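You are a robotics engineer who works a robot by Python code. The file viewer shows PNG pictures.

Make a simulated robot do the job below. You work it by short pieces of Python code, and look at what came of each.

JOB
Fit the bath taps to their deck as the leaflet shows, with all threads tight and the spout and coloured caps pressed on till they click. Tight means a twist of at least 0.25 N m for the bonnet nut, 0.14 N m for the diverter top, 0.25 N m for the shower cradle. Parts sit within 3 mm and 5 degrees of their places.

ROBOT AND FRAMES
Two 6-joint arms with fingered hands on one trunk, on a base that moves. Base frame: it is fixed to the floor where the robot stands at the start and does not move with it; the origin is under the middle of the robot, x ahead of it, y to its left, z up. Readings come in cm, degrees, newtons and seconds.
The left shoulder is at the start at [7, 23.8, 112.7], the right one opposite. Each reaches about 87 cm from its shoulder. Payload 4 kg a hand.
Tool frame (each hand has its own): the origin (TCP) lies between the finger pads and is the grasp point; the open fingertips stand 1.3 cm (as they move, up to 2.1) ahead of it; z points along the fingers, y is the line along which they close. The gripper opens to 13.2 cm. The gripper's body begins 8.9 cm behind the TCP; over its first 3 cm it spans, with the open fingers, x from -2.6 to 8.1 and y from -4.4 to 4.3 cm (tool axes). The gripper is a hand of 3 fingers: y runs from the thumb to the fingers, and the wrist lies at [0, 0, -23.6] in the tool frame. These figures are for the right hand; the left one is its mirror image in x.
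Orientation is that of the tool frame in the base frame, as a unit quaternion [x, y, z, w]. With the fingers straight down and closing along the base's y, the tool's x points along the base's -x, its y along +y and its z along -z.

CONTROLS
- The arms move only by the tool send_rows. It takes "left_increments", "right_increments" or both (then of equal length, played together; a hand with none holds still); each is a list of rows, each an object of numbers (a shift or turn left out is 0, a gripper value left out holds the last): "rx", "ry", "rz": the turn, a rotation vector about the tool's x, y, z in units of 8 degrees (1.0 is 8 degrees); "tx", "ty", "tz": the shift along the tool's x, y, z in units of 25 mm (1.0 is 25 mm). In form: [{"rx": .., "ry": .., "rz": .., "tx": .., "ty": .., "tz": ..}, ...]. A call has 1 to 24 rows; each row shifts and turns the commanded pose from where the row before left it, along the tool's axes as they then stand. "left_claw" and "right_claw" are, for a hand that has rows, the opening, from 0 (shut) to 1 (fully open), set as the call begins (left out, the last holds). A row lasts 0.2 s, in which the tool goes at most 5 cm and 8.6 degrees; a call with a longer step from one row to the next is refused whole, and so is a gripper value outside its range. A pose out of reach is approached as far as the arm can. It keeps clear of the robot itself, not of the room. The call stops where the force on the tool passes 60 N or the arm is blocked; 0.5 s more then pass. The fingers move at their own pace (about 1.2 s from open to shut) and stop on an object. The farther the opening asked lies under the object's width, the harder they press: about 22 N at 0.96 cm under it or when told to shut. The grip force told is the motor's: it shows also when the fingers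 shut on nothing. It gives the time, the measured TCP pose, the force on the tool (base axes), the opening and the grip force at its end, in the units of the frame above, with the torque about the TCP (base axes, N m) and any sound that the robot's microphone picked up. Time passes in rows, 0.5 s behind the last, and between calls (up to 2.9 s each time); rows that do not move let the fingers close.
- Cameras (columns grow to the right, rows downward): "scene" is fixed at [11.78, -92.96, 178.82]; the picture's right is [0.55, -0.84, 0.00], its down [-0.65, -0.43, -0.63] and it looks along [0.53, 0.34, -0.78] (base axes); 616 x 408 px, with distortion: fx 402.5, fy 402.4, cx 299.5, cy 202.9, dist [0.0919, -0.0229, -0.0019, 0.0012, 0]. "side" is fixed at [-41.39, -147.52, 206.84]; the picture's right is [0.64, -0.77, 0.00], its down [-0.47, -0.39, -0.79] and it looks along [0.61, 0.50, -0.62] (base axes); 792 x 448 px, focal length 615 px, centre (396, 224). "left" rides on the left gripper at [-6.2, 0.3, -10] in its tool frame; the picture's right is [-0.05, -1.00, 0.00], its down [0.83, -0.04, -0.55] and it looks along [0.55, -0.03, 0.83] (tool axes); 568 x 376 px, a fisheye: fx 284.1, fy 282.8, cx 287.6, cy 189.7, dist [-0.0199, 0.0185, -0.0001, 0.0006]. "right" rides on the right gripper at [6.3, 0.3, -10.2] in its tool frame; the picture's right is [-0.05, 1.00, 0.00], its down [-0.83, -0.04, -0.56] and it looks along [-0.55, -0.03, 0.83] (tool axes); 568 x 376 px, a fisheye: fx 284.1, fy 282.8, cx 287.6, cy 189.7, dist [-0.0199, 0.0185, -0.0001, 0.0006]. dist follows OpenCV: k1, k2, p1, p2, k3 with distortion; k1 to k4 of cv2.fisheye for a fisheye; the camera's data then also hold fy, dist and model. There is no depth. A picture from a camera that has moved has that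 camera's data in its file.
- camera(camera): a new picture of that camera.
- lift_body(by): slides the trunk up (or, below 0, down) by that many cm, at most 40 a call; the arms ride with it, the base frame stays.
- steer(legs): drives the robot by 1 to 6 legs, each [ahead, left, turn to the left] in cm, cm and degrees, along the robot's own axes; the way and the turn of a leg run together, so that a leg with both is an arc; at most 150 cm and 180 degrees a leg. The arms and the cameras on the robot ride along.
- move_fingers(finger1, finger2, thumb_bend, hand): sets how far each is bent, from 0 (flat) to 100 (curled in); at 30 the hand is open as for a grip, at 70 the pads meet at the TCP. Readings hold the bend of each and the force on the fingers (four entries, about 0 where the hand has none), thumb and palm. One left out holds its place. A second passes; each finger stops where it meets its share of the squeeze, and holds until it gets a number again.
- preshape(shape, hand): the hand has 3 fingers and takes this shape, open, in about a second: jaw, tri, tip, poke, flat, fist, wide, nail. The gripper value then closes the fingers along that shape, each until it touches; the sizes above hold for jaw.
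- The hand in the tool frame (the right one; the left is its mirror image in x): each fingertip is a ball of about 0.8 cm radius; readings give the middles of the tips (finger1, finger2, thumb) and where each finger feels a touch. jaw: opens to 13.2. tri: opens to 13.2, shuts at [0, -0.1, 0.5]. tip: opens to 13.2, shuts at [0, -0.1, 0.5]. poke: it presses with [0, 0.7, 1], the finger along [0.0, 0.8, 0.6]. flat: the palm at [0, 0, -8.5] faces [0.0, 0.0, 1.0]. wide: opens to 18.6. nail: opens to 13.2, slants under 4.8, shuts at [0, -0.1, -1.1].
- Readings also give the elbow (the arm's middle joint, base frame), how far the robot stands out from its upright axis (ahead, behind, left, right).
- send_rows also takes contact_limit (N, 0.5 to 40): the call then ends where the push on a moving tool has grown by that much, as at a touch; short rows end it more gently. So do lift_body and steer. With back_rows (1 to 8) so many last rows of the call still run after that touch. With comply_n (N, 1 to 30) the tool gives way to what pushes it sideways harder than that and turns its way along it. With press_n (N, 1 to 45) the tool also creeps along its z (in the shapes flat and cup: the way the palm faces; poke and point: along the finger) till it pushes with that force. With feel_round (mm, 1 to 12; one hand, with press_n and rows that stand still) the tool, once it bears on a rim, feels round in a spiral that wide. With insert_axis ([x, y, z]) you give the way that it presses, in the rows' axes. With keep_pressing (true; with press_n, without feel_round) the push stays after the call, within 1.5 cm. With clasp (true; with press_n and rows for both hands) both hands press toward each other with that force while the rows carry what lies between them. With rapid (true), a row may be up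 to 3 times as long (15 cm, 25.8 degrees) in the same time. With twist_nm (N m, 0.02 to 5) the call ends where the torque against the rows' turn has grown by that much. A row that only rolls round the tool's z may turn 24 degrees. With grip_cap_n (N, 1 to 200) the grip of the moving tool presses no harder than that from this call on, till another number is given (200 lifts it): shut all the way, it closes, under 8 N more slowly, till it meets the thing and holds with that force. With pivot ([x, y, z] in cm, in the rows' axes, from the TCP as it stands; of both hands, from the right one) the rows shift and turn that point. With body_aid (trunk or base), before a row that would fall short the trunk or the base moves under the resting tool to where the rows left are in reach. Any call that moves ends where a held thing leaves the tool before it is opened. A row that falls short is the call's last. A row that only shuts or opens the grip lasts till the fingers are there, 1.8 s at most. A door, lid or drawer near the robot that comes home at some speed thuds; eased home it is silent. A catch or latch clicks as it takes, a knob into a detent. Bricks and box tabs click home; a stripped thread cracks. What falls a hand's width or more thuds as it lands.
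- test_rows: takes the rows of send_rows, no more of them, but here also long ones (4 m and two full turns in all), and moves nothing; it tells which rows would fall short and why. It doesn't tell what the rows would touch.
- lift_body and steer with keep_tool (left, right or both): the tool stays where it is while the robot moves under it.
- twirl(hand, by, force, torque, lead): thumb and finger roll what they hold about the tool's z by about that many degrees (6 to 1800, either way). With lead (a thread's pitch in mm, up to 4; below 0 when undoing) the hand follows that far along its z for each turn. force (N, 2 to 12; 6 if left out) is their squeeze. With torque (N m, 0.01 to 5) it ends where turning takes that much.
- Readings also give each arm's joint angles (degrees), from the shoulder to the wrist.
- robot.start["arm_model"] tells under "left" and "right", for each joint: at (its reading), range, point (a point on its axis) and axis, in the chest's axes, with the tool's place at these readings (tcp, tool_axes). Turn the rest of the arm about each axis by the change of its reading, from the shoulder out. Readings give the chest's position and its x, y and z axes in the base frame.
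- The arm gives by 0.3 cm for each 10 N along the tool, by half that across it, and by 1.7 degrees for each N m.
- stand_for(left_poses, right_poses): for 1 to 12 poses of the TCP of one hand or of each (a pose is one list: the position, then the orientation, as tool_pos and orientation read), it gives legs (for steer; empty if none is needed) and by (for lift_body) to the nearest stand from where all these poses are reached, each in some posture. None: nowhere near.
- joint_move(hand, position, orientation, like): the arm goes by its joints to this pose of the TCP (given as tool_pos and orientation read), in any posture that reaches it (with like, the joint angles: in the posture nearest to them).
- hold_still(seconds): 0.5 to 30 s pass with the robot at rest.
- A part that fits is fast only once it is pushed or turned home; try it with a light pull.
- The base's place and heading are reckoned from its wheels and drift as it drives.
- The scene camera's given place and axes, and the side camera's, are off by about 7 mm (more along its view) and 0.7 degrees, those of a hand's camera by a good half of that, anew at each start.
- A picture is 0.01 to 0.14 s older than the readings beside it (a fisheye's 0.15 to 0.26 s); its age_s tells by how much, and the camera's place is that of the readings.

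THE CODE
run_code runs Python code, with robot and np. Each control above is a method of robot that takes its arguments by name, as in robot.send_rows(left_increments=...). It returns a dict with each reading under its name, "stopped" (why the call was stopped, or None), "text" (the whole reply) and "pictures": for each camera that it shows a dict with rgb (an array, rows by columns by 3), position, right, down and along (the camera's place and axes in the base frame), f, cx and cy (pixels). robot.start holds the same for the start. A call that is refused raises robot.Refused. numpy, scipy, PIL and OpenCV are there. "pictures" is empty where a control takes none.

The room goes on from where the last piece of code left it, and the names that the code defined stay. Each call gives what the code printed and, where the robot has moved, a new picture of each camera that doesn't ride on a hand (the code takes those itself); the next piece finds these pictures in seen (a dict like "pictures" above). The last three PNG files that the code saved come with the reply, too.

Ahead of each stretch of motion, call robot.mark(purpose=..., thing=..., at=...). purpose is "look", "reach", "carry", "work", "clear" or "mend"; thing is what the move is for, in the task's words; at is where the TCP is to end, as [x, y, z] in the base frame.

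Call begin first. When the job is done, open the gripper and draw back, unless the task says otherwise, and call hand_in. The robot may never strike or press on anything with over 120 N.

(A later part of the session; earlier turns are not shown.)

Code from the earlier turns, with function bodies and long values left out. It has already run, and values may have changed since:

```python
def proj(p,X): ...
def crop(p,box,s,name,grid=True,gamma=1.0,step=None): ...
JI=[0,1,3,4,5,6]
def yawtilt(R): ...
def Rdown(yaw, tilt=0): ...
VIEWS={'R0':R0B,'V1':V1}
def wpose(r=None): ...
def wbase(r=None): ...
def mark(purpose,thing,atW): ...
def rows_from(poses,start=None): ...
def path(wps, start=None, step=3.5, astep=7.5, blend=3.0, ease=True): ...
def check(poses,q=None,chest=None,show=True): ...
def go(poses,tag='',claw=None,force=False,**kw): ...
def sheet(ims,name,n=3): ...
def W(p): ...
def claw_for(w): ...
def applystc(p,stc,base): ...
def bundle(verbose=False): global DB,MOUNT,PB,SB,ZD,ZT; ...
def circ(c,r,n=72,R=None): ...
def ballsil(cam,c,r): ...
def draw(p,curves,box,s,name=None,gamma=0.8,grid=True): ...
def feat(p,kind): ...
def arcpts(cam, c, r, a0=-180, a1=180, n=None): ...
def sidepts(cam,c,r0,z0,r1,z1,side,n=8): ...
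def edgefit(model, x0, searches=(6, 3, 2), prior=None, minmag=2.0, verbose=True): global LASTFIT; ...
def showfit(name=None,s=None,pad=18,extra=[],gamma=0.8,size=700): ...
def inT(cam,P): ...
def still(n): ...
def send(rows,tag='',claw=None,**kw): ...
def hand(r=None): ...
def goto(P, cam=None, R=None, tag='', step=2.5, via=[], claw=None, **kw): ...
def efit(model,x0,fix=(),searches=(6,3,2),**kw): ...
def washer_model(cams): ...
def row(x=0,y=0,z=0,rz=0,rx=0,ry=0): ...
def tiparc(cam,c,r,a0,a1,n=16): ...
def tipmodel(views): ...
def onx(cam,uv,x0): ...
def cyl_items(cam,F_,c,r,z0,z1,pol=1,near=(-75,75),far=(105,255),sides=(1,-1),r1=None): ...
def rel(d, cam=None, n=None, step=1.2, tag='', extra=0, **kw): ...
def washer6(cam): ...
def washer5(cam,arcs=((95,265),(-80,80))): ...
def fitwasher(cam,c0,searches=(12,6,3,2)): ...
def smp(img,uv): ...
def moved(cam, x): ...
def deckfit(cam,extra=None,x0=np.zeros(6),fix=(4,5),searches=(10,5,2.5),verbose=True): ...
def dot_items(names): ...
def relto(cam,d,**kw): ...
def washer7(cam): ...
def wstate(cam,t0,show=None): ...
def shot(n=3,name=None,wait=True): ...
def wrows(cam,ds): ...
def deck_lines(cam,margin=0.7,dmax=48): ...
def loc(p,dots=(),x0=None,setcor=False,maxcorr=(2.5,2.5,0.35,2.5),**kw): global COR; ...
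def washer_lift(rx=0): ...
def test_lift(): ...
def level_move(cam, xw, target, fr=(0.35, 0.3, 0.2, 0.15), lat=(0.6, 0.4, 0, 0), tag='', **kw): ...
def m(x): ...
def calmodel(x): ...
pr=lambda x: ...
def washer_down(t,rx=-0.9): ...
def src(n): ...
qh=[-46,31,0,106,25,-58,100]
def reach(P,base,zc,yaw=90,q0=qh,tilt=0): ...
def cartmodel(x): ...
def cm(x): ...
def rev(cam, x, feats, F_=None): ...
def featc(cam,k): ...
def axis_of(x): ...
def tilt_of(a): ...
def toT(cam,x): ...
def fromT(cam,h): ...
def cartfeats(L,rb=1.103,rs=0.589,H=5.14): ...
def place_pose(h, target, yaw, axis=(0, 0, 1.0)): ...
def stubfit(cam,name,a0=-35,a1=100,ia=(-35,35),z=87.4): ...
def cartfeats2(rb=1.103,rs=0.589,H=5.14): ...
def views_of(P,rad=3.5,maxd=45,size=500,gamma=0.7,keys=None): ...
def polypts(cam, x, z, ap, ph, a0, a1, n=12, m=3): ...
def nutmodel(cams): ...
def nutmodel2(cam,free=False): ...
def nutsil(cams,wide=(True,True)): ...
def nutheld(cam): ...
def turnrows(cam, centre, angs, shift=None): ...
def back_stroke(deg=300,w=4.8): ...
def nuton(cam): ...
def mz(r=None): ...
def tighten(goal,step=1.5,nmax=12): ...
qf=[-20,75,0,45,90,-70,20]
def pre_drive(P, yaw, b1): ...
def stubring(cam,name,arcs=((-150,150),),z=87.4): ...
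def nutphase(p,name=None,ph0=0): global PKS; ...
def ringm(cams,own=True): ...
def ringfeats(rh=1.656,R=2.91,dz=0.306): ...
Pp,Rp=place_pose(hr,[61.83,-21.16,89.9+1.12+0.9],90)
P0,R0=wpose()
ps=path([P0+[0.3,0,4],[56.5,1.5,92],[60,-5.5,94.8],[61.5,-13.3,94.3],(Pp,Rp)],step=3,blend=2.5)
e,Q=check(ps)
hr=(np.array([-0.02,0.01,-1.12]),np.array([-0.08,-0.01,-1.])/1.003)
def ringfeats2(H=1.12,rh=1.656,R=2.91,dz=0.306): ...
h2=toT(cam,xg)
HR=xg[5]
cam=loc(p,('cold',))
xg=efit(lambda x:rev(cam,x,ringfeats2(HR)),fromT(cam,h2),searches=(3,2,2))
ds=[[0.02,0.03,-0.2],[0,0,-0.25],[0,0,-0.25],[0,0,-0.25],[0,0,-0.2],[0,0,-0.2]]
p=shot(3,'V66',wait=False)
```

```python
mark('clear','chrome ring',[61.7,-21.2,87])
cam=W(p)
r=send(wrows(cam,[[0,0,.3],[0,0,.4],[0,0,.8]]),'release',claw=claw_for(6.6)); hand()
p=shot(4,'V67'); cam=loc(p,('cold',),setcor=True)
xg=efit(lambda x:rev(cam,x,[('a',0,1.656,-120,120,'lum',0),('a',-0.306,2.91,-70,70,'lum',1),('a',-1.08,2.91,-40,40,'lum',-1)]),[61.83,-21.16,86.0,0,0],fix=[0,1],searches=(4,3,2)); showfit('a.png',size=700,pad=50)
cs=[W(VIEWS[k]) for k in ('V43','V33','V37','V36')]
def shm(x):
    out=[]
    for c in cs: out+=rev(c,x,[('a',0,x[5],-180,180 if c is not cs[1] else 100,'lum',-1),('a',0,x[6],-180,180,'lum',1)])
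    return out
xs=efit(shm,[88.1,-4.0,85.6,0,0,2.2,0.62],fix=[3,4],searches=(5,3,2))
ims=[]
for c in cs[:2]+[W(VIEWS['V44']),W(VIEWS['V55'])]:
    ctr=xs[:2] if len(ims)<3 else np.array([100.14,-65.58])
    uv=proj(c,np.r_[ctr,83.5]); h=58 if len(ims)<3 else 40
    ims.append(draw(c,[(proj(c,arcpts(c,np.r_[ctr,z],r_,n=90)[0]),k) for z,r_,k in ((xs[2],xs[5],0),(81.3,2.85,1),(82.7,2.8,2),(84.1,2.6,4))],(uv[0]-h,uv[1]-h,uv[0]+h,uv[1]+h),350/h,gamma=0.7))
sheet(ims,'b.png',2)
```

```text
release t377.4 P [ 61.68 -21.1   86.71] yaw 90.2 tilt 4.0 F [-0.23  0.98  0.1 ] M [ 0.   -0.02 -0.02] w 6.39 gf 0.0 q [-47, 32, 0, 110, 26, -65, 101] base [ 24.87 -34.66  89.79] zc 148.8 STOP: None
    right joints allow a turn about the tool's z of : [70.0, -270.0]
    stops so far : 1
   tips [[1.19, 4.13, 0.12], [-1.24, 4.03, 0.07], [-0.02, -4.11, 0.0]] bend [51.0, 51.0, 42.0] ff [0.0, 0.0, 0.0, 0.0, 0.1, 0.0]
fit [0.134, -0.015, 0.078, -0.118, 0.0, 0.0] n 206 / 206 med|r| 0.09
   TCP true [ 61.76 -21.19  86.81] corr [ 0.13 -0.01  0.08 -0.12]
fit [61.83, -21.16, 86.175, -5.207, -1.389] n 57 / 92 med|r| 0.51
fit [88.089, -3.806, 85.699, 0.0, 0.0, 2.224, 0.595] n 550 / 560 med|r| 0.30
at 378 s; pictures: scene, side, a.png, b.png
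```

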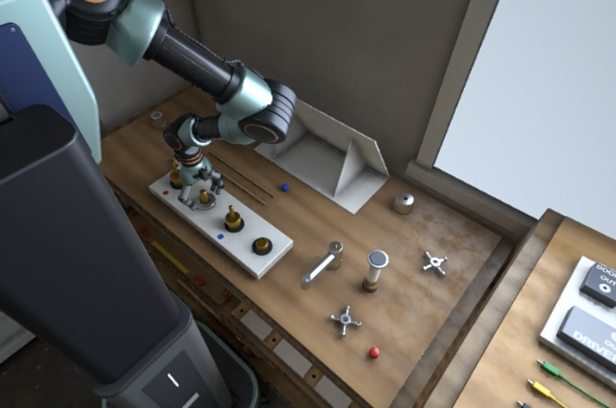

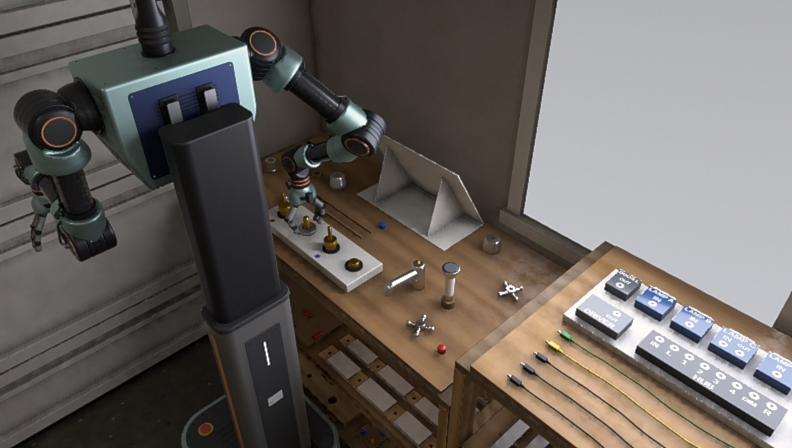

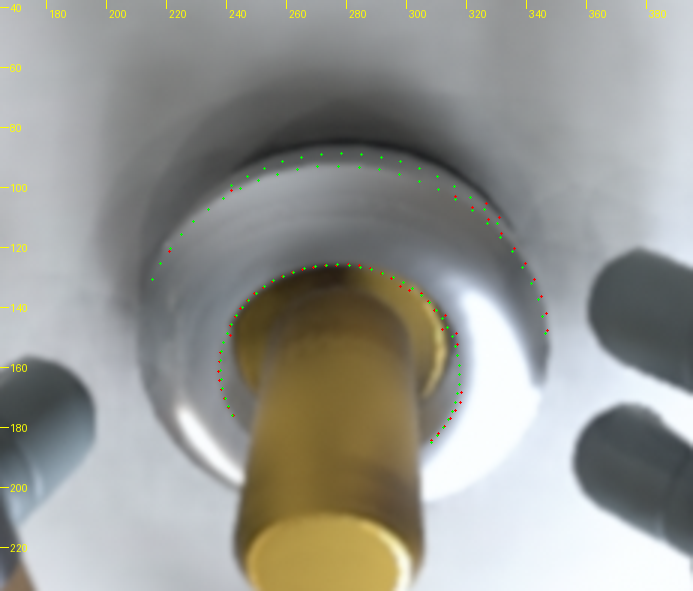

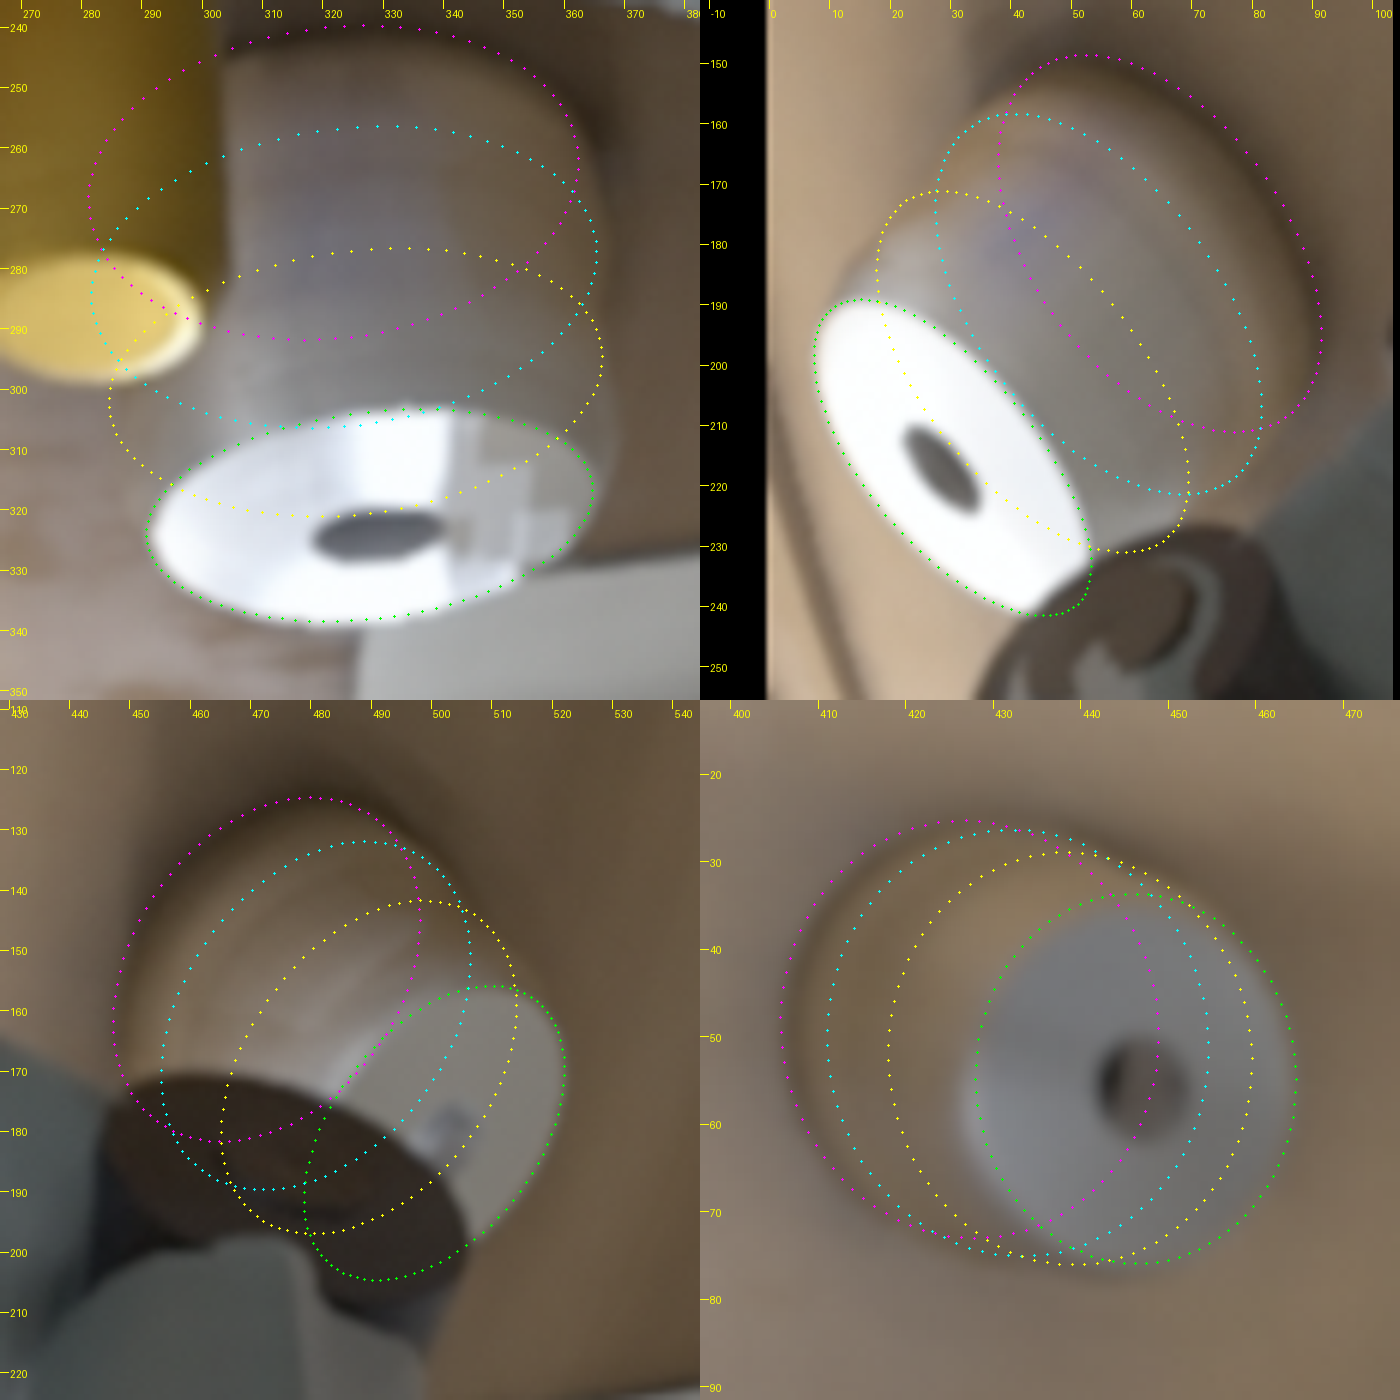

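```python
c0=np.array([61.83,-21.16])
cv=[(proj(cam,arcpts(cam,np.r_[c0,z],r_,a0,a1)[0]),k) for z,r_,a0,a1,k in ((86.0,1.656,-130,130,0),(85.69,2.91,-150,150,1),(84.9,2.91,-60,60,2),(84.42,2.8,-45,45,4),(89.9,0.8,-180,180,3))]
draw(cam,cv,(200,70,360,250),7,'a.png',gamma=0.75)
```

```text
at 378 s; pictures: a.png
```

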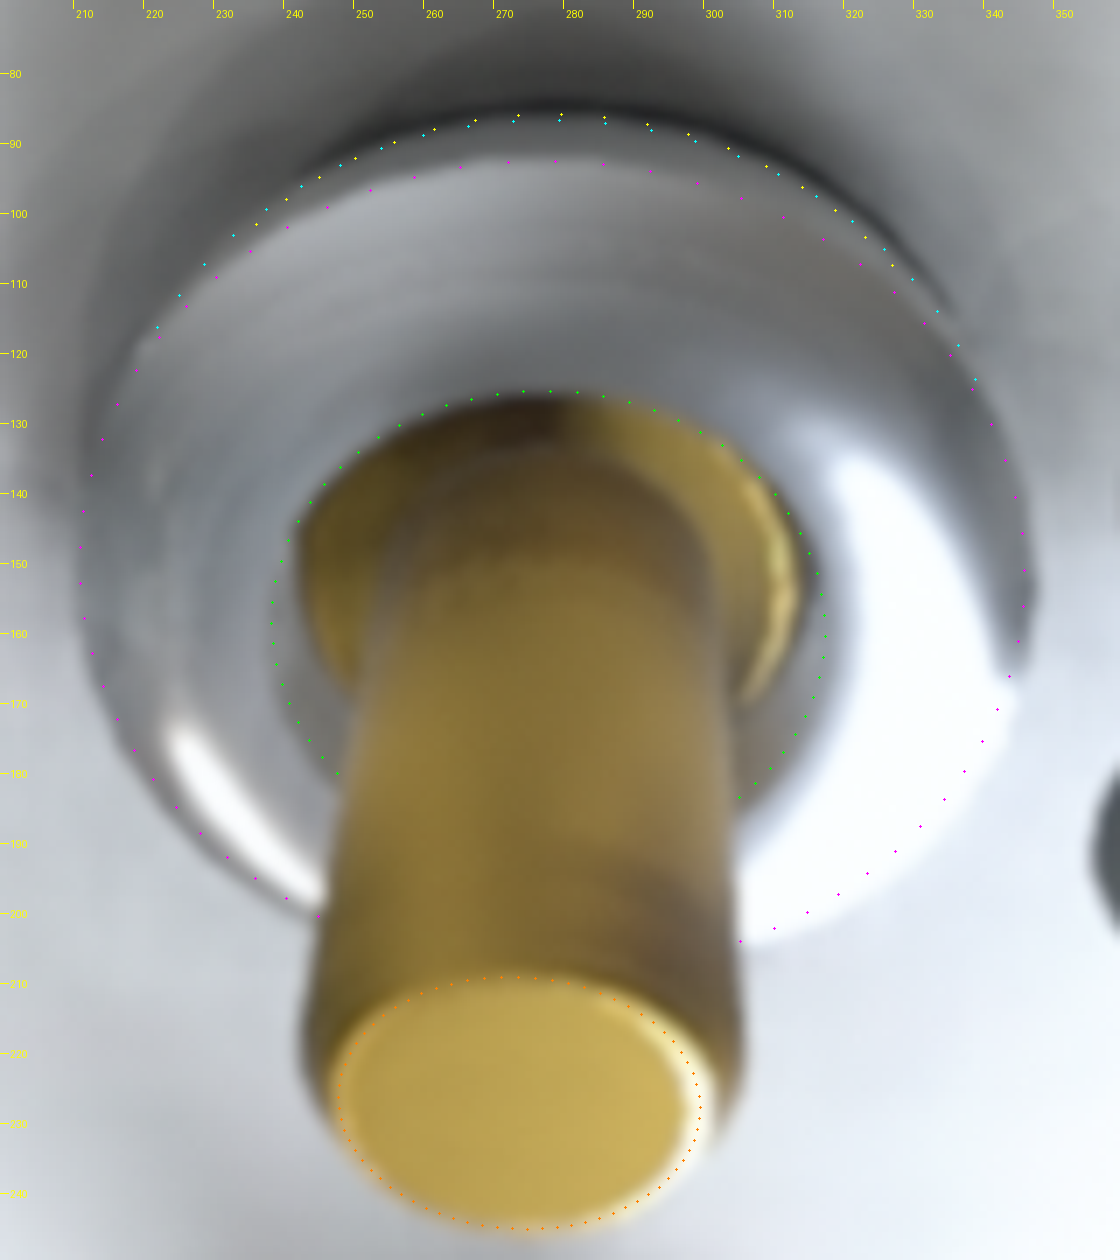

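```python
b=wbase()
for zc in (148.8,147,146,145): print(zc,[(round(float(e),1),q[JI].round().astype(int).tolist()) for e,q in (reach([88.0,-3.8,82.6],b,zc,90,q0=[10,42,0,45,44,-69,60]),reach([61.8,-9,95.5],b,zc,90))])
mark('reach','shroud',[88.0,-3.8,82.6])
P0,R0=wpose()
ps=path([(P0+[0,0,4.4],R0),([66,-18.5,91.6],90,0),([76,-9,91.5],90,0),([88.0,-3.8,90.6],90,0)],step=3.2,blend=2); e,Q=check(ps)
print([(p_[0].round(1).tolist(),int(q[0])) for p_,q in zip(ps,Q)])
```

```text
148.8 [(0.0, [9, 40, 32, 50, -56, 48]), (0.0, [-33, 42, 119, 35, -80, 109])]
147 [(0.0, [4, 43, 41, 52, -60, 53]), (0.0, [-34, 46, 122, 37, -80, 112])]
146 [(0.0, [1, 44, 46, 53, -61, 56]), (0.0, [-35, 49, 123, 39, -80, 115])]
145 [(0.0, [-1, 46, 49, 54, -62, 58]), (0.0, [-36, 52, 125, 41, -79, 117])]
check n 13 err 0.01 qmin [-53.  35.  62.  28. -66.  66.] qmax [ -9.  59. 118.  60. -54. 114.] qend [ -9.  52.  62.  59. -65.  66.] elbow zmin 129
[([61.8, -21.1, 88.2], -47), ([62.5, -20.7, 90.9], -51), ([64.9, -19.2, 91.5], -52), ([67.2, -17.3, 91.6], -51), ([69.4, -15.3, 91.6], -48), ([71.5, -13.3, 91.5], -44), ([73.7, -11.2, 91.5], -39), ([75.9, -9.3, 91.5], -34), ([78.5, -7.9, 91.3], -29), ([81.2, -6.7, 91.1], -25), ([83.9, -5.6, 90.9], -19), ([86.6, -4.4, 90.7], -12), ([88.0, -3.8, 90.6], -8)]
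at 378 s; pictures: none, as the robot has not moved
```

```python
ps=path([(P0+[0,0,4.4],R0),([66,-18.5,91.6],90,0),([76,-9,91.0],90,0),([87.7,-3.9,89.8],90,0),([88.0,-3.8,87.6],90,0)],step=3.2,blend=2)
r=go(ps,'over shroud',claw=claw_for(6.2)); hand()
p=shot(5,'V68'); cam=W(p)
def shtop(cam,x,a=((-180,180),),rt=2.224,rh=0.62): return rev(cam,x,[('a',0,rt,a0,a1) for a0,a1 in a]+[('a',0,rh,-180,180)])
x=efit(lambda x:shtop(cam,x),np.r_[xs[:3],0,0],fix=[2,3,4],searches=(10,6,3))
x=efit(lambda x:shtop(cam,x,rh=x[5]),np.r_[x,0.62],fix=[3,4],searches=(3,2)); print(inT(cam,x[:3])); showfit('a.png',size=900,pad=50)
```

```text
over shroud t381.0 P [87.89 -3.88 87.64] yaw 90.3 tilt 0.4 F [-0.31  0.06  0.4 ] M [ 0.02 -0.04 -0.01] w 6.2 gf 0.0 q [-5, 48, 0, 55, 56, -63, 61] base [ 24.97 -34.6   89.67] zc 148.8 STOP: None
    right joints allow a turn about the tool's z of : [110.0, -230.0]
    stops so far : 1
   tips [[1.13, 3.9, -0.02], [-1.13, 3.82, -0.13], [0.04, -3.99, -0.23]] bend [52.0, 53.0, 42.0] ff [0.0, 0.1, 0.0, 0.0, 0.0, 0.0]
fit [88.039, -3.894, 85.699, 0.0, 0.0] n 139 / 144 med|r| 0.61
fit [88.033, -3.961, 85.574, 0.0, 0.0, 0.653] n 139 / 144 med|r| 0.39
[-0.13  0.14  2.07]
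at 381 s; pictures: scene, side, a.png
```

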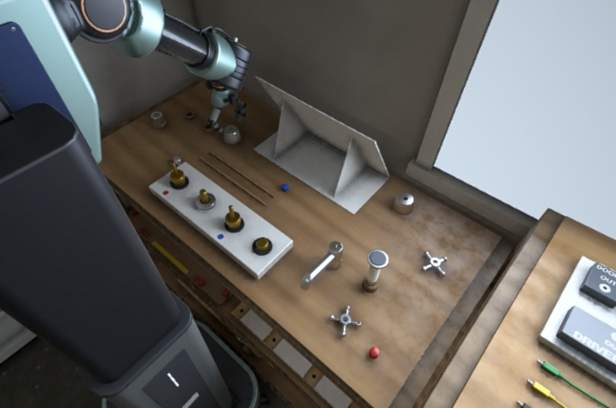

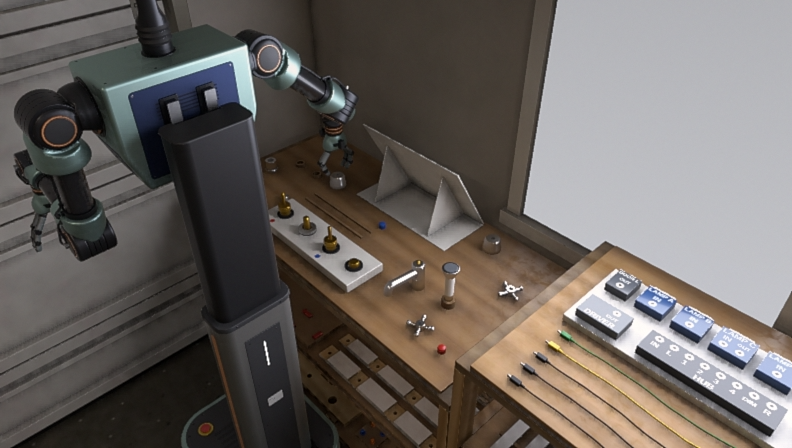

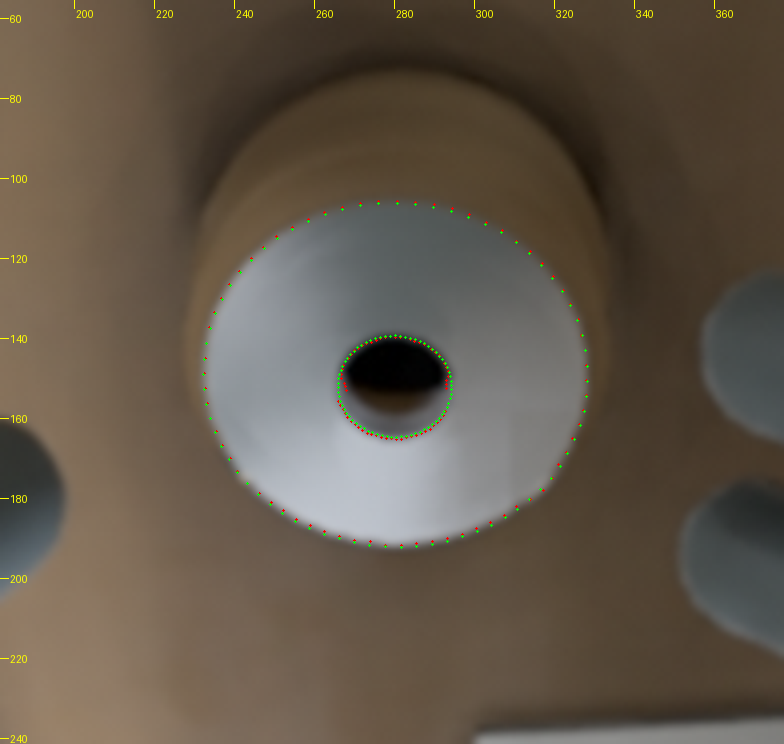

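```python
Rn=Rdown(90); Pn=np.array([x[0],x[1]+0.04,82.5])-Rn@[0,0.05,0]
ps=[(cam['Pt']+(Pn-cam['Pt'])*[a,a,b],Rn) for a,b in ((0.6,0.15),(1,0.4),(1,0.68),(1,0.9),(1,1))]
r=send(rows_from(ps,(cam['Pt'],cam['Rt'])),'down',contact_limit=4); hand()
p=shot(4,'V69'); cam2=W(p)
def shm2(cams,x):
    out=[]
    for c in cams: out+=rev(c,x,[('a',0,x[5],-180,180),('a',x[7],x[6],-180,180)])
    return out
xs2=efit(lambda x:shm2([cam,cam2],x),np.r_[x[:3],0,0,2.224,0.65,0],fix=[3,4],searches=(6,3,2)); t=inT(cam2,xs2[:3]); print(t); showfit('b.png',size=700,pad=50)
if abs(t[0])<0.3 and abs(t[1]-0.05)<0.3 and not r['stopped']:
    r=send(still(1),'pinch',claw=0,grip_cap_n=12); hand()
    mark('carry','shroud',[61.83,-9.03,86.1])
    r=send([row(z=-0.3),row(z=-0.6),row(z=-0.9)],'lift'); hand()
    p=shot(4,'V70'); cam=W(p)
    xg=efit(lambda x:shm2([cam],x),np.r_[fromT(cam,(t*[0,0,1],np.array([0,0,-1.]))),xs2[5:]],fix=[5,6,7],searches=(8,5,3,2)); hs=toT(cam,xg); print(hs); showfit('a.png',size=900,pad=70)
```

```text
down t384.1 P [88.01 -4.04 82.25] yaw 90.1 tilt 0.3 F [ 0.56  0.37 -0.1 ] M [ 0.01 -0.04  0.  ] w 6.2 gf 0.1 q [8, 40, 0, 33, 51, -56, 49] base [ 24.97 -34.6   89.67] zc 148.8 STOP: None
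    right joints allow a turn about the tool's z of : [120.0, -220.0]
    stops so far : 1
   tips [[1.13, 3.9, -0.02], [-1.13, 3.82, -0.13], [0.04, -3.99, -0.23]] bend [52.0, 53.0, 42.0] ff [0.0, 0.0, 0.1, 0.0, 0.1, 0.0]
fit [88.13, -3.82, 85.848, 0.0, 0.0, 2.115, 0.638, 0.076] n 259 / 288 med|r| 0.20
[ 0.21  0.13 -3.66]
pinch t386.0 P [87.91 -3.93 82.39] yaw 90.1 tilt 0.5 F [1.18 0.25 2.3 ] M [0.   0.05 0.02] w 4.71 gf 11.7 q [8, 40, 0, 33, 51, -56, 48] base [ 24.97 -34.6   89.67] zc 148.8 STOP: None
    left_mean force : [-0.1, 0.24, -0.08]
    right_mean force : [0.15, -0.13, 0.71]
    right_touch : [[0.7, 2.54, -0.32], [-0.69, 2.63, -0.31], [0.09, -2.89, -0.12]]
    right joints allow a turn about the tool's z of : [120.0, -220.0]
    stops so far : 1
   tips [[1.17, 2.86, -0.96], [-1.24, 3.11, -1.07], [-0.04, -3.4, -0.91]] bend [60.0, 60.0, 42.0] ff [5.2, 5.6, 0.0, 0.0, 11.3, 0.0]
lift t387.1 P [88.   -3.96 84.05] yaw 90.1 tilt 0.3 F [ 0.46  0.36 -0.7 ] M [ 0.05  0.01 -0.03] w 4.67 gf 12.1 q [2, 43, 0, 43, 52, -59, 54] base [ 24.97 -34.6   89.67] zc 148.8 STOP: None
    right_touch : [[0.75, 2.59, -0.34], [-0.79, 2.62, -0.26], [0.11, -2.88, -0.28]]
    right joints allow a turn about the tool's z of : [110.0, -220.0]
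    stops so far : 1
   tips [[1.25, 2.99, -1.17], [-1.2, 3.05, -1.07], [-0.01, -3.58, -0.9]] bend [61.0, 60.0, 42.0] ff [5.1, 5.2, 0.1, 0.1, 10.4, 0.0]
fit [87.886, -3.851, 87.595, 2.215, -1.432, 2.115, 0.638, 0.076] n 144 / 144 med|r| 0.10
(array([ 0.13, -0.16, -3.58]), array([-0.04, -0.03, -1.  ]))
at 388 s; pictures: scene, side, b.png, a.png
```

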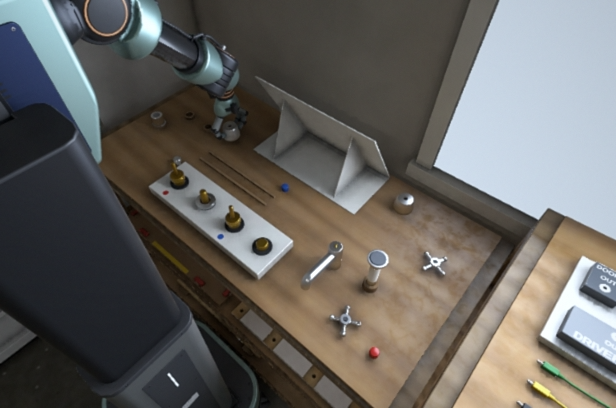

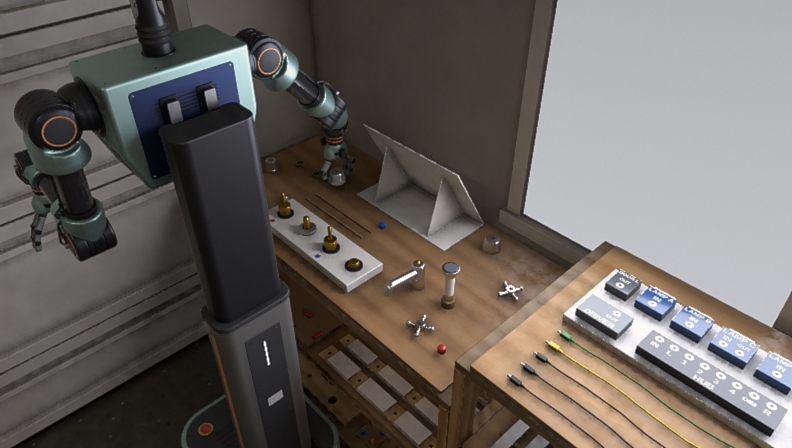

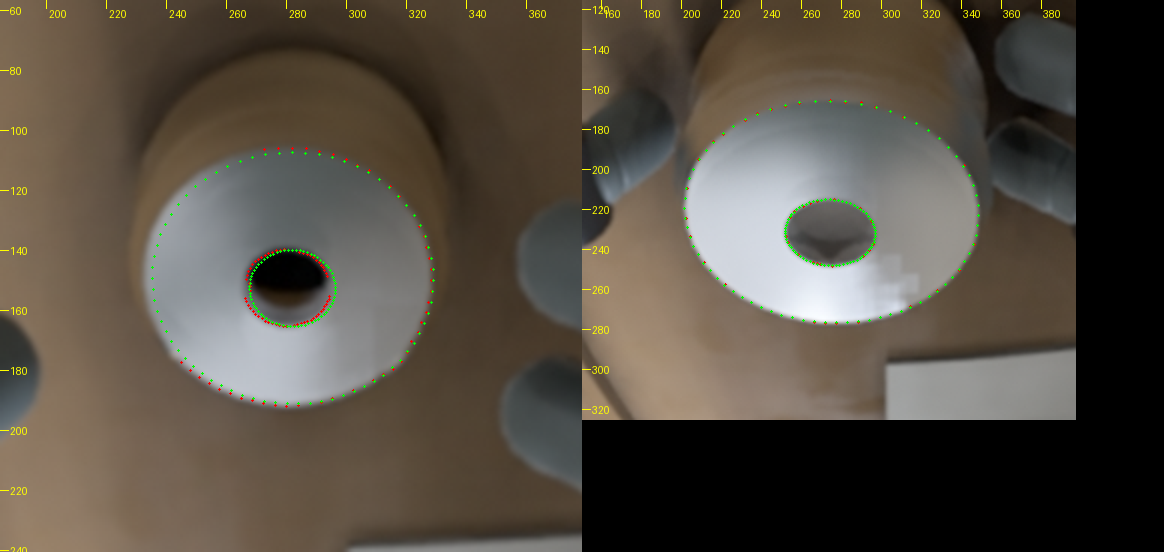

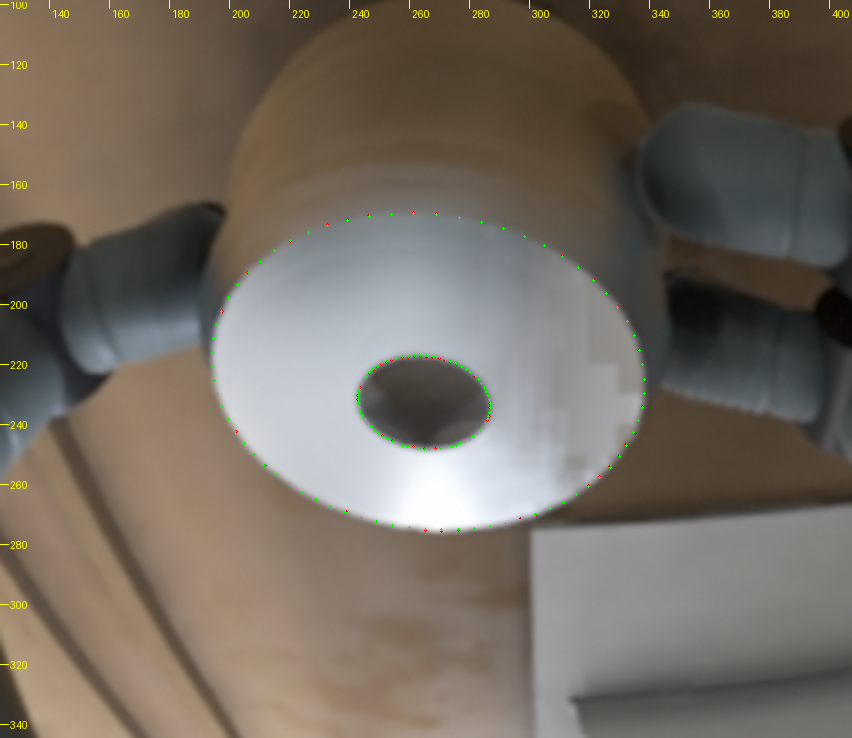

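```python
def shfit(cam,h,searches=(6,4,3,2)):
    x=efit(lambda x:rev(cam,x,[('a',0,2.2,-180,180),('a',0.08,0.663,-180,180)]),fromT(cam,h),searches=searches); return x,toT(cam,x)
xg,hs=shfit(cam,(np.array([-0.12,-0.18,-3.3]),hs[1])); print(hs)
Pp,Rp=place_pose(hs,[61.83,-9.03,93.0+4.35+0.7],90); print(Pp)
P0,R0=wpose()
ps=path([P0+[-1.5,0,5],[76,-5,93],[68,-7.5,95.2],(Pp,Rp)],step=3.2,blend=3); e,Q=check(ps)
r=go(ps,'hover'); hand()
p=shot(4,'V71'); crop(p,(0,0,568,376),2.5,'a.png',gamma=0.8); cam=loc(p,('hot',))
xg,h2=shfit(cam,hs,(4,3,2)); print(h2); showfit('b.png',size=700,pad=30)
```

```text
fit [87.849, -4.071, 87.351, 2.215, -1.423] n 144 / 144 med|r| 0.10
(array([-0.09, -0.2 , -3.33]), array([-0.04, -0.03, -1.  ]))
[61.93 -9.06 94.71]
check n 11 err 0.01 qmin [-32.  41.  49.  37. -81.  57.] qmax [ -1.  55. 116.  58. -61. 107.] qend [-31.  41. 116.  37. -81. 106.] elbow zmin 126
hover t390.3 P [61.75 -8.77 94.85] yaw 89.8 tilt 2.5 F [-0.4  -0.05 -2.  ] M [ 0.03  0.02 -0.01] w 4.73 gf 12.2 q [-30, 39, 0, 116, 35, -83, 106] base [ 24.97 -34.6   89.67] zc 148.8 STOP: None
    right_touch : [[0.64, 2.69, -0.12], [-1.03, 2.29, -1.0], [0.13, -2.95, -0.23]]
    right joints allow a turn about the tool's z of : [60.0, -270.0]
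    stops so far : 1
   tips [[1.28, 3.01, -0.93], [-1.18, 2.96, -0.98], [-0.01, -3.35, -0.91]] bend [60.0, 61.0, 42.0] ff [6.0, 4.3, 0.0, 0.0, 10.2, 0.1]
fit [0.013, 0.12, 0.132, 0.049, 0.0, 0.0] n 199 / 199 med|r| 0.10
   TCP true [61.79 -8.73 94.86] corr [0.01 0.12 0.13 0.05]
fit [61.859, -8.627, 98.146, -0.941, 1.339] n 144 / 144 med|r| 0.13
(array([-0.02, -0.01, -3.29]), array([-0.02,  0.  , -1.  ]))
at 391 s; pictures: scene, side, a.png, b.png
```

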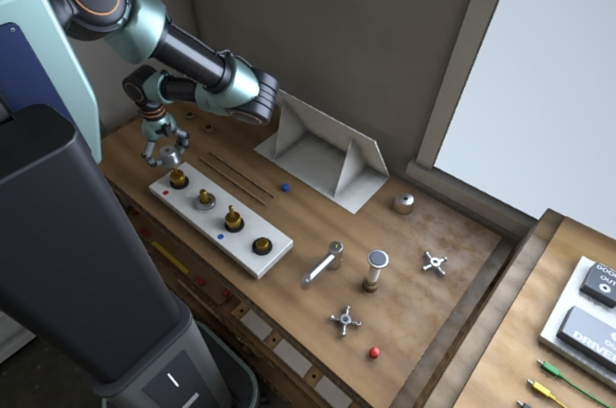

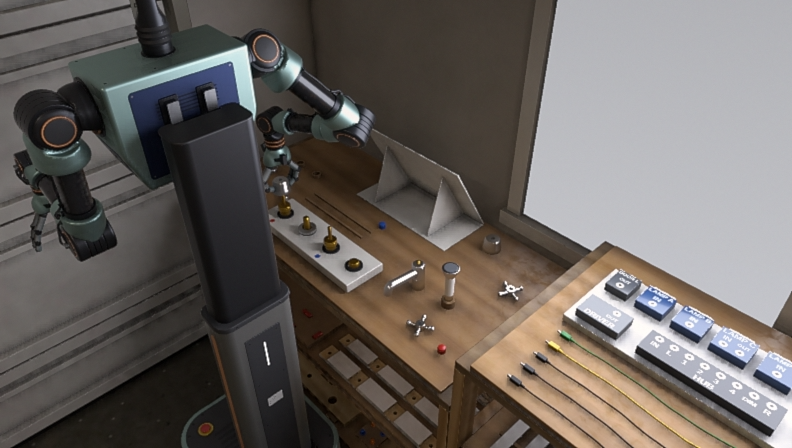

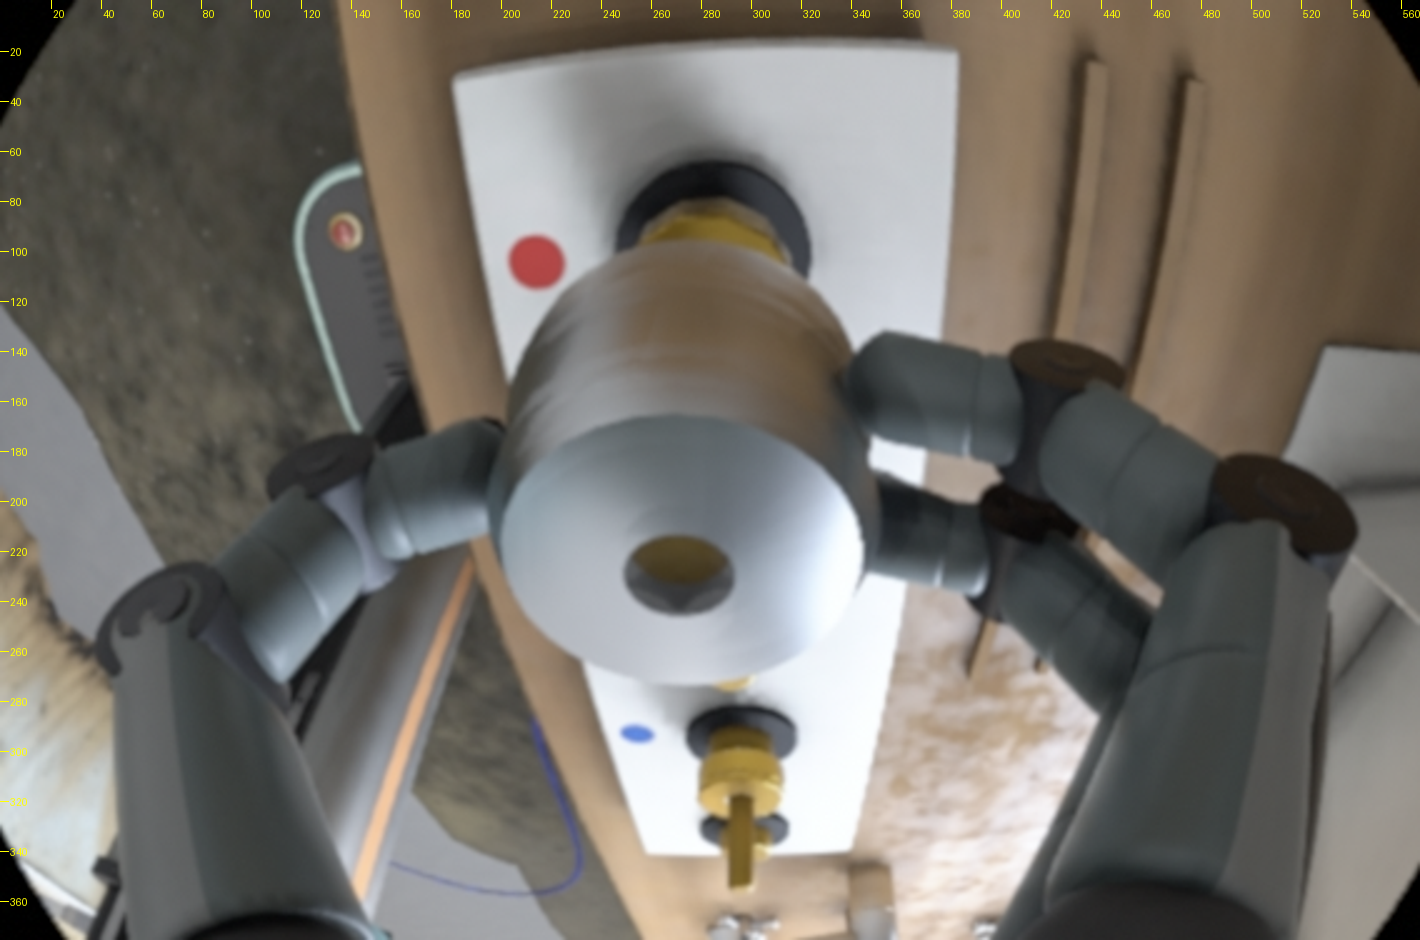

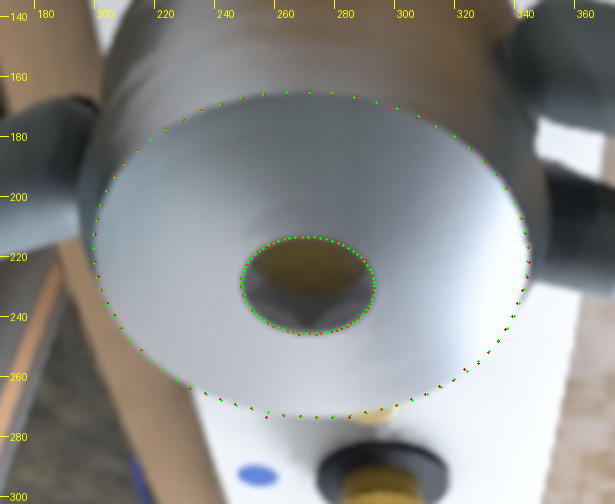

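```python
def shroud_down(cam,xg,h2,name,tgt):
    r=level_move(cam,xg,[tgt[0],tgt[1],94.2],fr=(0.1,0.2,0.3,0.25,0.15),lat=(0.6,0.4,0,0,0),tag='lower')
    p=shot(4); cam=loc(p,(name,)); xg,h3=shfit(cam,h2,(4,3,2)); e=xg[:2]-tgt; print('off',e,h3)
    if np.linalg.norm(e)>0.35: return p
    dz=[0.3,0.3,0.3,0.3,0.35,0.45]+[0.5]*4+[0.45,0.35,0.3,0.25]
    r=send(wrows(cam,[[-e[0]*(i==0),-e[1]*(i==0),-d] for i,d in enumerate(dz)]),'down',contact_limit=4); hand()
    p=shot(4,wait=False); print('shroud top z about',xg[2]+W(p)['Pt'][2]-cam['Pt'][2]+0.1); return p
p=shroud_down(cam,xg,h2,'hot',np.array([61.81,-9.0])); crop(p,(150,50,400,376),3,'a.png',gamma=0.8)
```

```text
lower t392.1 P [61.78 -9.3  90.83] yaw 89.8 tilt 1.1 F [ 0.45 -1.15 -1.1 ] M [-0.01  0.03  0.01] w 4.73 gf 11.6 q [-30, 32, 0, 110, 28, -79, 101] base [ 24.97 -34.6   89.67] zc 148.8 STOP: None
    right_touch : [[0.68, 2.75, -0.18], [-1.03, 2.3, -0.99], [0.12, -2.89, -0.23]]
    right joints allow a turn about the tool's z of : [70.0, -270.0]
    stops so far : 1
fit [-0.166, 0.13, 0.083, -0.035, 0.0, 0.0] n 241 / 260 med|r| 0.11
   TCP true [61.8  -9.11 90.87] corr [-0.17  0.13  0.08 -0.03]
fit [61.796, -9.064, 94.156, 0.049, -0.179] n 141 / 144 med|r| 0.14
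off [-0.01 -0.06] (array([-0.02, -0.  , -3.29]), array([-0.02, -0.  , -1.  ]))
down t395.8 P [61.75 -8.95 86.12] yaw 89.8 tilt 1.1 F [ 0.09  0.11 -1.8 ] M [ 0.01 -0.05  0.  ] w 4.74 gf 12.5 q [-26, 26, 0, 100, 24, -74, 95] base [ 24.97 -34.6   89.67] zc 148.7 STOP: stopped in row 14 (right hand): the force on the tool changed by as much as was asked; the commanded pose now lies on the row's line, as far along as the tool got
    right_touch : [[0.77, 2.69, -0.22], [-1.01, 2.41, -0.96], [0.13, -2.9, -0.18]]
    right joints allow a turn about the tool's z of : [70.0, -260.0]
    stops so far : 1
    stopped in row 14 (right hand) : the force on the tool changed by as much as was asked; the commanded pose now lies on the row's line, as far along as the tool got
   tips [[1.28, 3.01, -0.93], [-1.18, 2.96, -0.98], [0.12, -3.36, -1.06]] bend [60.0, 61.0, 42.0] ff [6.0, 5.2, 0.0, 0.1, 10.4, 0.0]
shroud top z about 89.48843822877762
at 396 s; pictures: scene, side, a.png
```

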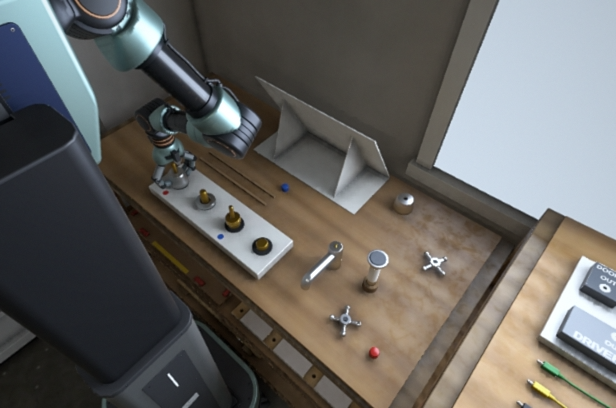

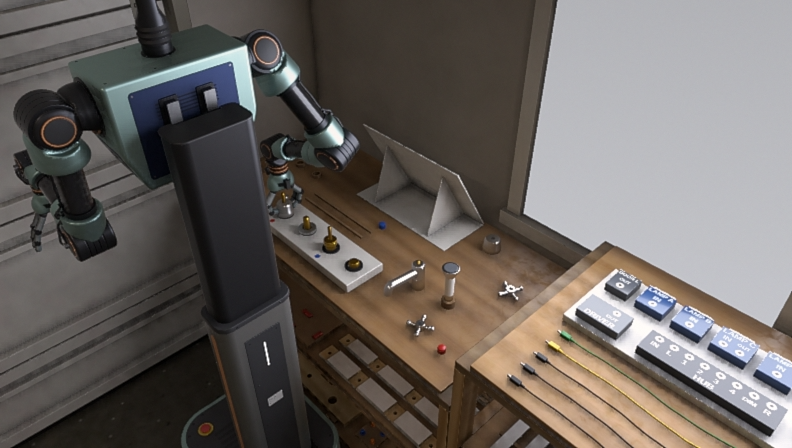

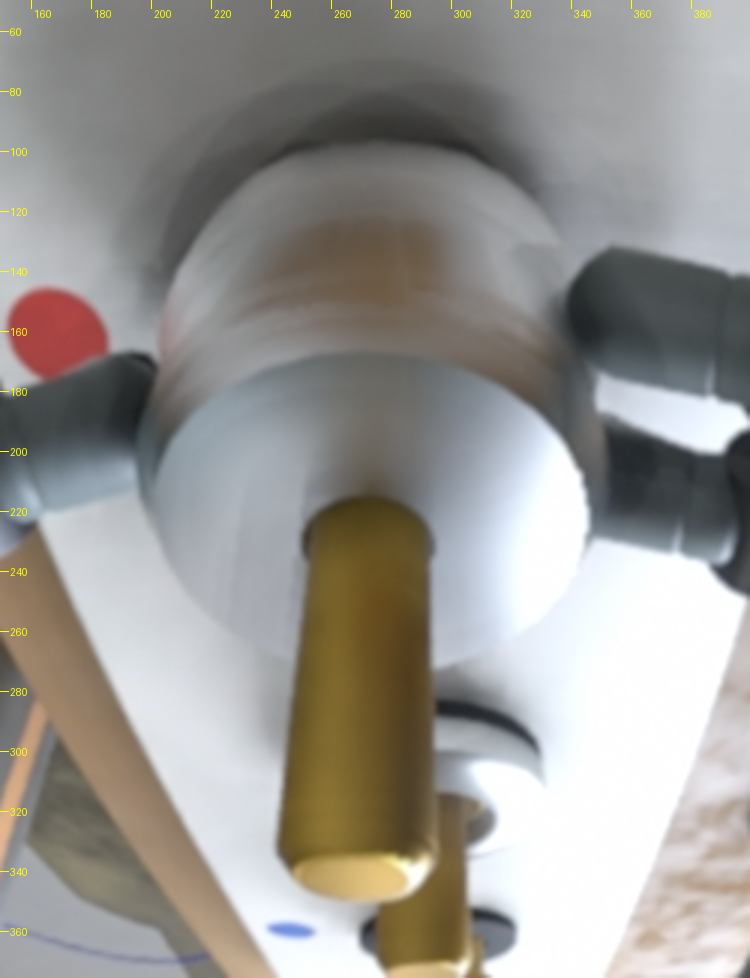

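```python
mark('clear','shroud',[61.8,-9,88])
cam=W(p)
r=send(wrows(cam,[[0,0,.2],[0,0,.4],[0,0,.8]]),'release',claw=claw_for(6.2)); hand()
p=shot(4,'V72'); cam=loc(p,('hot',),setcor=True)
x=efit(lambda x:rev(cam,x,[('a',0,2.2,-140,140),('a',0.08,0.663,-90,90)]),[61.83,-9.03,89.3,0,0],searches=(6,4,3,2)); showfit('a.png',size=700,pad=70)
def rs(P,b,zc,yaw,q0):
    e,q=reach(P,b,zc,yaw,q0=q0); return (round(float(e),1),q[JI].round().astype(int).tolist())
qa=[30,20,0,50,15,-85,80]
for b in ([22.8,-92.5,88],[22.8,-89,88],[23,-86,89]):
    print(b)
    for zc in (126,129,132): print('  shroudR',zc,rs([100.7,-65.1,82.4],b,zc,225,qf),rs([100.7,-65.1,88],b,zc,225,qf))
    for zc in (134,138,142,146):
        print('  cold',zc,rs([61.83,-33.3,86],b,zc,90,qa),rs([61.83,-33.3,95],b,zc,90,qa),' hN',rs([60.6,-73.3,82],b,zc,90,qh),rs([60.6,-73.3,88],b,zc,90,qh)[0],' hF',rs([89.1,-81.7,82],b,zc,135,[-30,50,0,70,60,-50,30]),rs([89.1,-81.7,87],b,zc,135,[-30,50,0,70,60,-50,30])[0])
```

```text
release t397.1 P [61.78 -9.07 87.64] yaw 89.8 tilt 1.1 F [ 0.2   0.03 -0.6 ] M [-0.02 -0.01  0.01] w 5.76 gf 0.0 q [-27, 28, 0, 104, 25, -76, 96] base [ 24.97 -34.6   89.67] zc 148.8 STOP: None
    right joints allow a turn about the tool's z of : [70.0, -260.0]
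    stops so far : 1
   tips [[1.24, 3.68, -0.1], [-1.16, 3.79, -0.27], [-0.01, -4.01, -0.25]] bend [53.0, 53.0, 43.0] ff [0.0, 0.0, 0.0, 0.1, 0.0, 0.0]
fit [0.017, 0.153, 0.024, 0.002, 0.0, 0.0] n 199 / 207 med|r| 0.11
   TCP true [61.8  -8.95 87.68] corr [0.02 0.15 0.02 0.  ]
fit [61.805, -8.895, 89.461, 0.646, 0.011] n 88 / 92 med|r| 0.11
[22.8, -92.5, 88]
  shroudR 126 (0.0, [3, 68, 42, 72, -76, -92]) (0.0, [-13, 80, 52, 90, -74, -87])
  shroudR 129 (0.0, [11, 63, 35, 65, -75, -96]) (0.0, [-3, 73, 47, 79, -76, -89])
  shroudR 132 (0.0, [23, 58, 20, 55, -71, -104]) (0.0, [4, 67, 42, 71, -76, -92])
  cold 134 (0.0, [41, 14, 48, 10, -90, 79]) (0.0, [42, 16, 63, 12, -105, 81])  hN (0.0, [-48, 57, 126, 37, -67, 120]) 4.1  hF (17.1, [-58, 88, 79, 100, -23, 29]) 18.9
  cold 138 (0.0, [43, 13, 37, 10, -81, 78]) (0.0, [41, 15, 58, 11, -99, 80])  hN (0.0, [-43, 43, 118, 32, -70, 108]) 0.0  hF (7.9, [-66, 91, 77, 139, -17, -7]) 14.3
  cold 142 (0.2, [55, 12, 8, 8, -63, 75]) (0.0, [41, 14, 51, 11, -92, 79])  hN (0.0, [-39, 34, 110, 28, -69, 100]) 0.0  hF (0.0, [-47, 65, 68, 91, -38, 9]) 17.1
  cold 146 (2.6, [51, 11, 9, 8, -60, 75]) (0.0, [42, 13, 41, 10, -84, 78])  hN (0.0, [-35, 28, 102, 25, -65, 94]) 0.0  hF (0.0, [-34, 54, 57, 82, -43, 2]) 0.0
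[22.8, -89, 88]
  shroudR 126 (0.0, [-18, 76, 49, 92, -68, -90]) (2.4, [-26, 85, 54, 102, -68, -87])
  shroudR 129 (0.0, [-7, 69, 43, 80, -70, -94]) (0.0, [-42, 90, 53, 118, -58, -92])
  shroudR 132 (0.0, [3, 63, 34, 71, -70, -99]) (0.0, [-16, 75, 48, 90, -68, -91])
  cold 134 (0.0, [32, 16, 63, 13, -96, 81]) (0.0, [34, 18, 75, 16, -110, 83])  hN (0.0, [-59, 66, 128, 34, -57, 130]) 4.7  hF (20.1, [-59, 88, 75, 116, -22, 14]) 22.3
  cold 138 (0.0, [32, 15, 55, 12, -88, 80]) (0.0, [33, 17, 70, 15, -104, 82])  hN (0.0, [-51, 47, 121, 31, -63, 113]) 2.6  hF (10.5, [-66, 91, 75, 154, -16, -21]) 20.8
  cold 142 (0.0, [35, 14, 44, 11, -80, 78]) (0.0, [32, 16, 64, 14, -97, 81])  hN (0.0, [-46, 37, 113, 28, -64, 103]) 0.0  hF (0.0, [-54, 66, 69, 98, -33, 4]) 15.2
  cold 146 (0.0, [42, 12, 24, 10, -67, 76]) (0.0, [32, 15, 57, 13, -90, 80])  hN (0.0, [-41, 30, 104, 25, -61, 96]) 0.0  hF (0.0, [-40, 55, 58, 88, -39, -1]) 0.0
[23, -86, 89]
  shroudR 126 (0.5, [-49, 89, 51, 125, -54, -98]) (5.9, [-32, 85, 55, 105, -64, -86])
  shroudR 129 (0.0, [-29, 77, 49, 102, -60, -94]) (3.0, [-35, 83, 52, 109, -62, -91])
  shroudR 132 (0.0, [-15, 68, 41, 87, -64, -97]) (0.3, [-53, 90, 52, 129, -52, -99])
  cold 134 (0.0, [24, 19, 74, 18, -99, 84]) (0.0, [27, 22, 85, 21, -113, 87])  hN (10.3, [-66, 89, 132, 20, -44, 164]) 8.6  hF (28.2, [-57, 84, 82, 95, -15, 34]) 22.9
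  cold 138 (0.0, [24, 18, 67, 16, -92, 82]) (0.0, [25, 21, 81, 20, -107, 86])  hN (0.0, [-59, 51, 123, 29, -57, 119]) 7.8  hF (20.0, [-66, 91, 72, 164, -21, -49]) 29.9
  cold 142 (0.0, [25, 16, 58, 15, -85, 81]) (0.0, [24, 19, 75, 18, -100, 84])  hN (0.0, [-53, 39, 114, 27, -58, 107]) 0.0  hF (0.0, [-61, 66, 69, 107, -28, -2]) 22.7
  cold 146 (0.0, [28, 15, 47, 13, -76, 79]) (0.0, [24, 18, 69, 16, -94, 83])  hN (0.0, [-47, 31, 106, 25, -57, 99]) 0.0  hF (0.0, [-46, 55, 58, 95, -35, -6]) 0.1
at 398 s; pictures: scene, side, a.png
```

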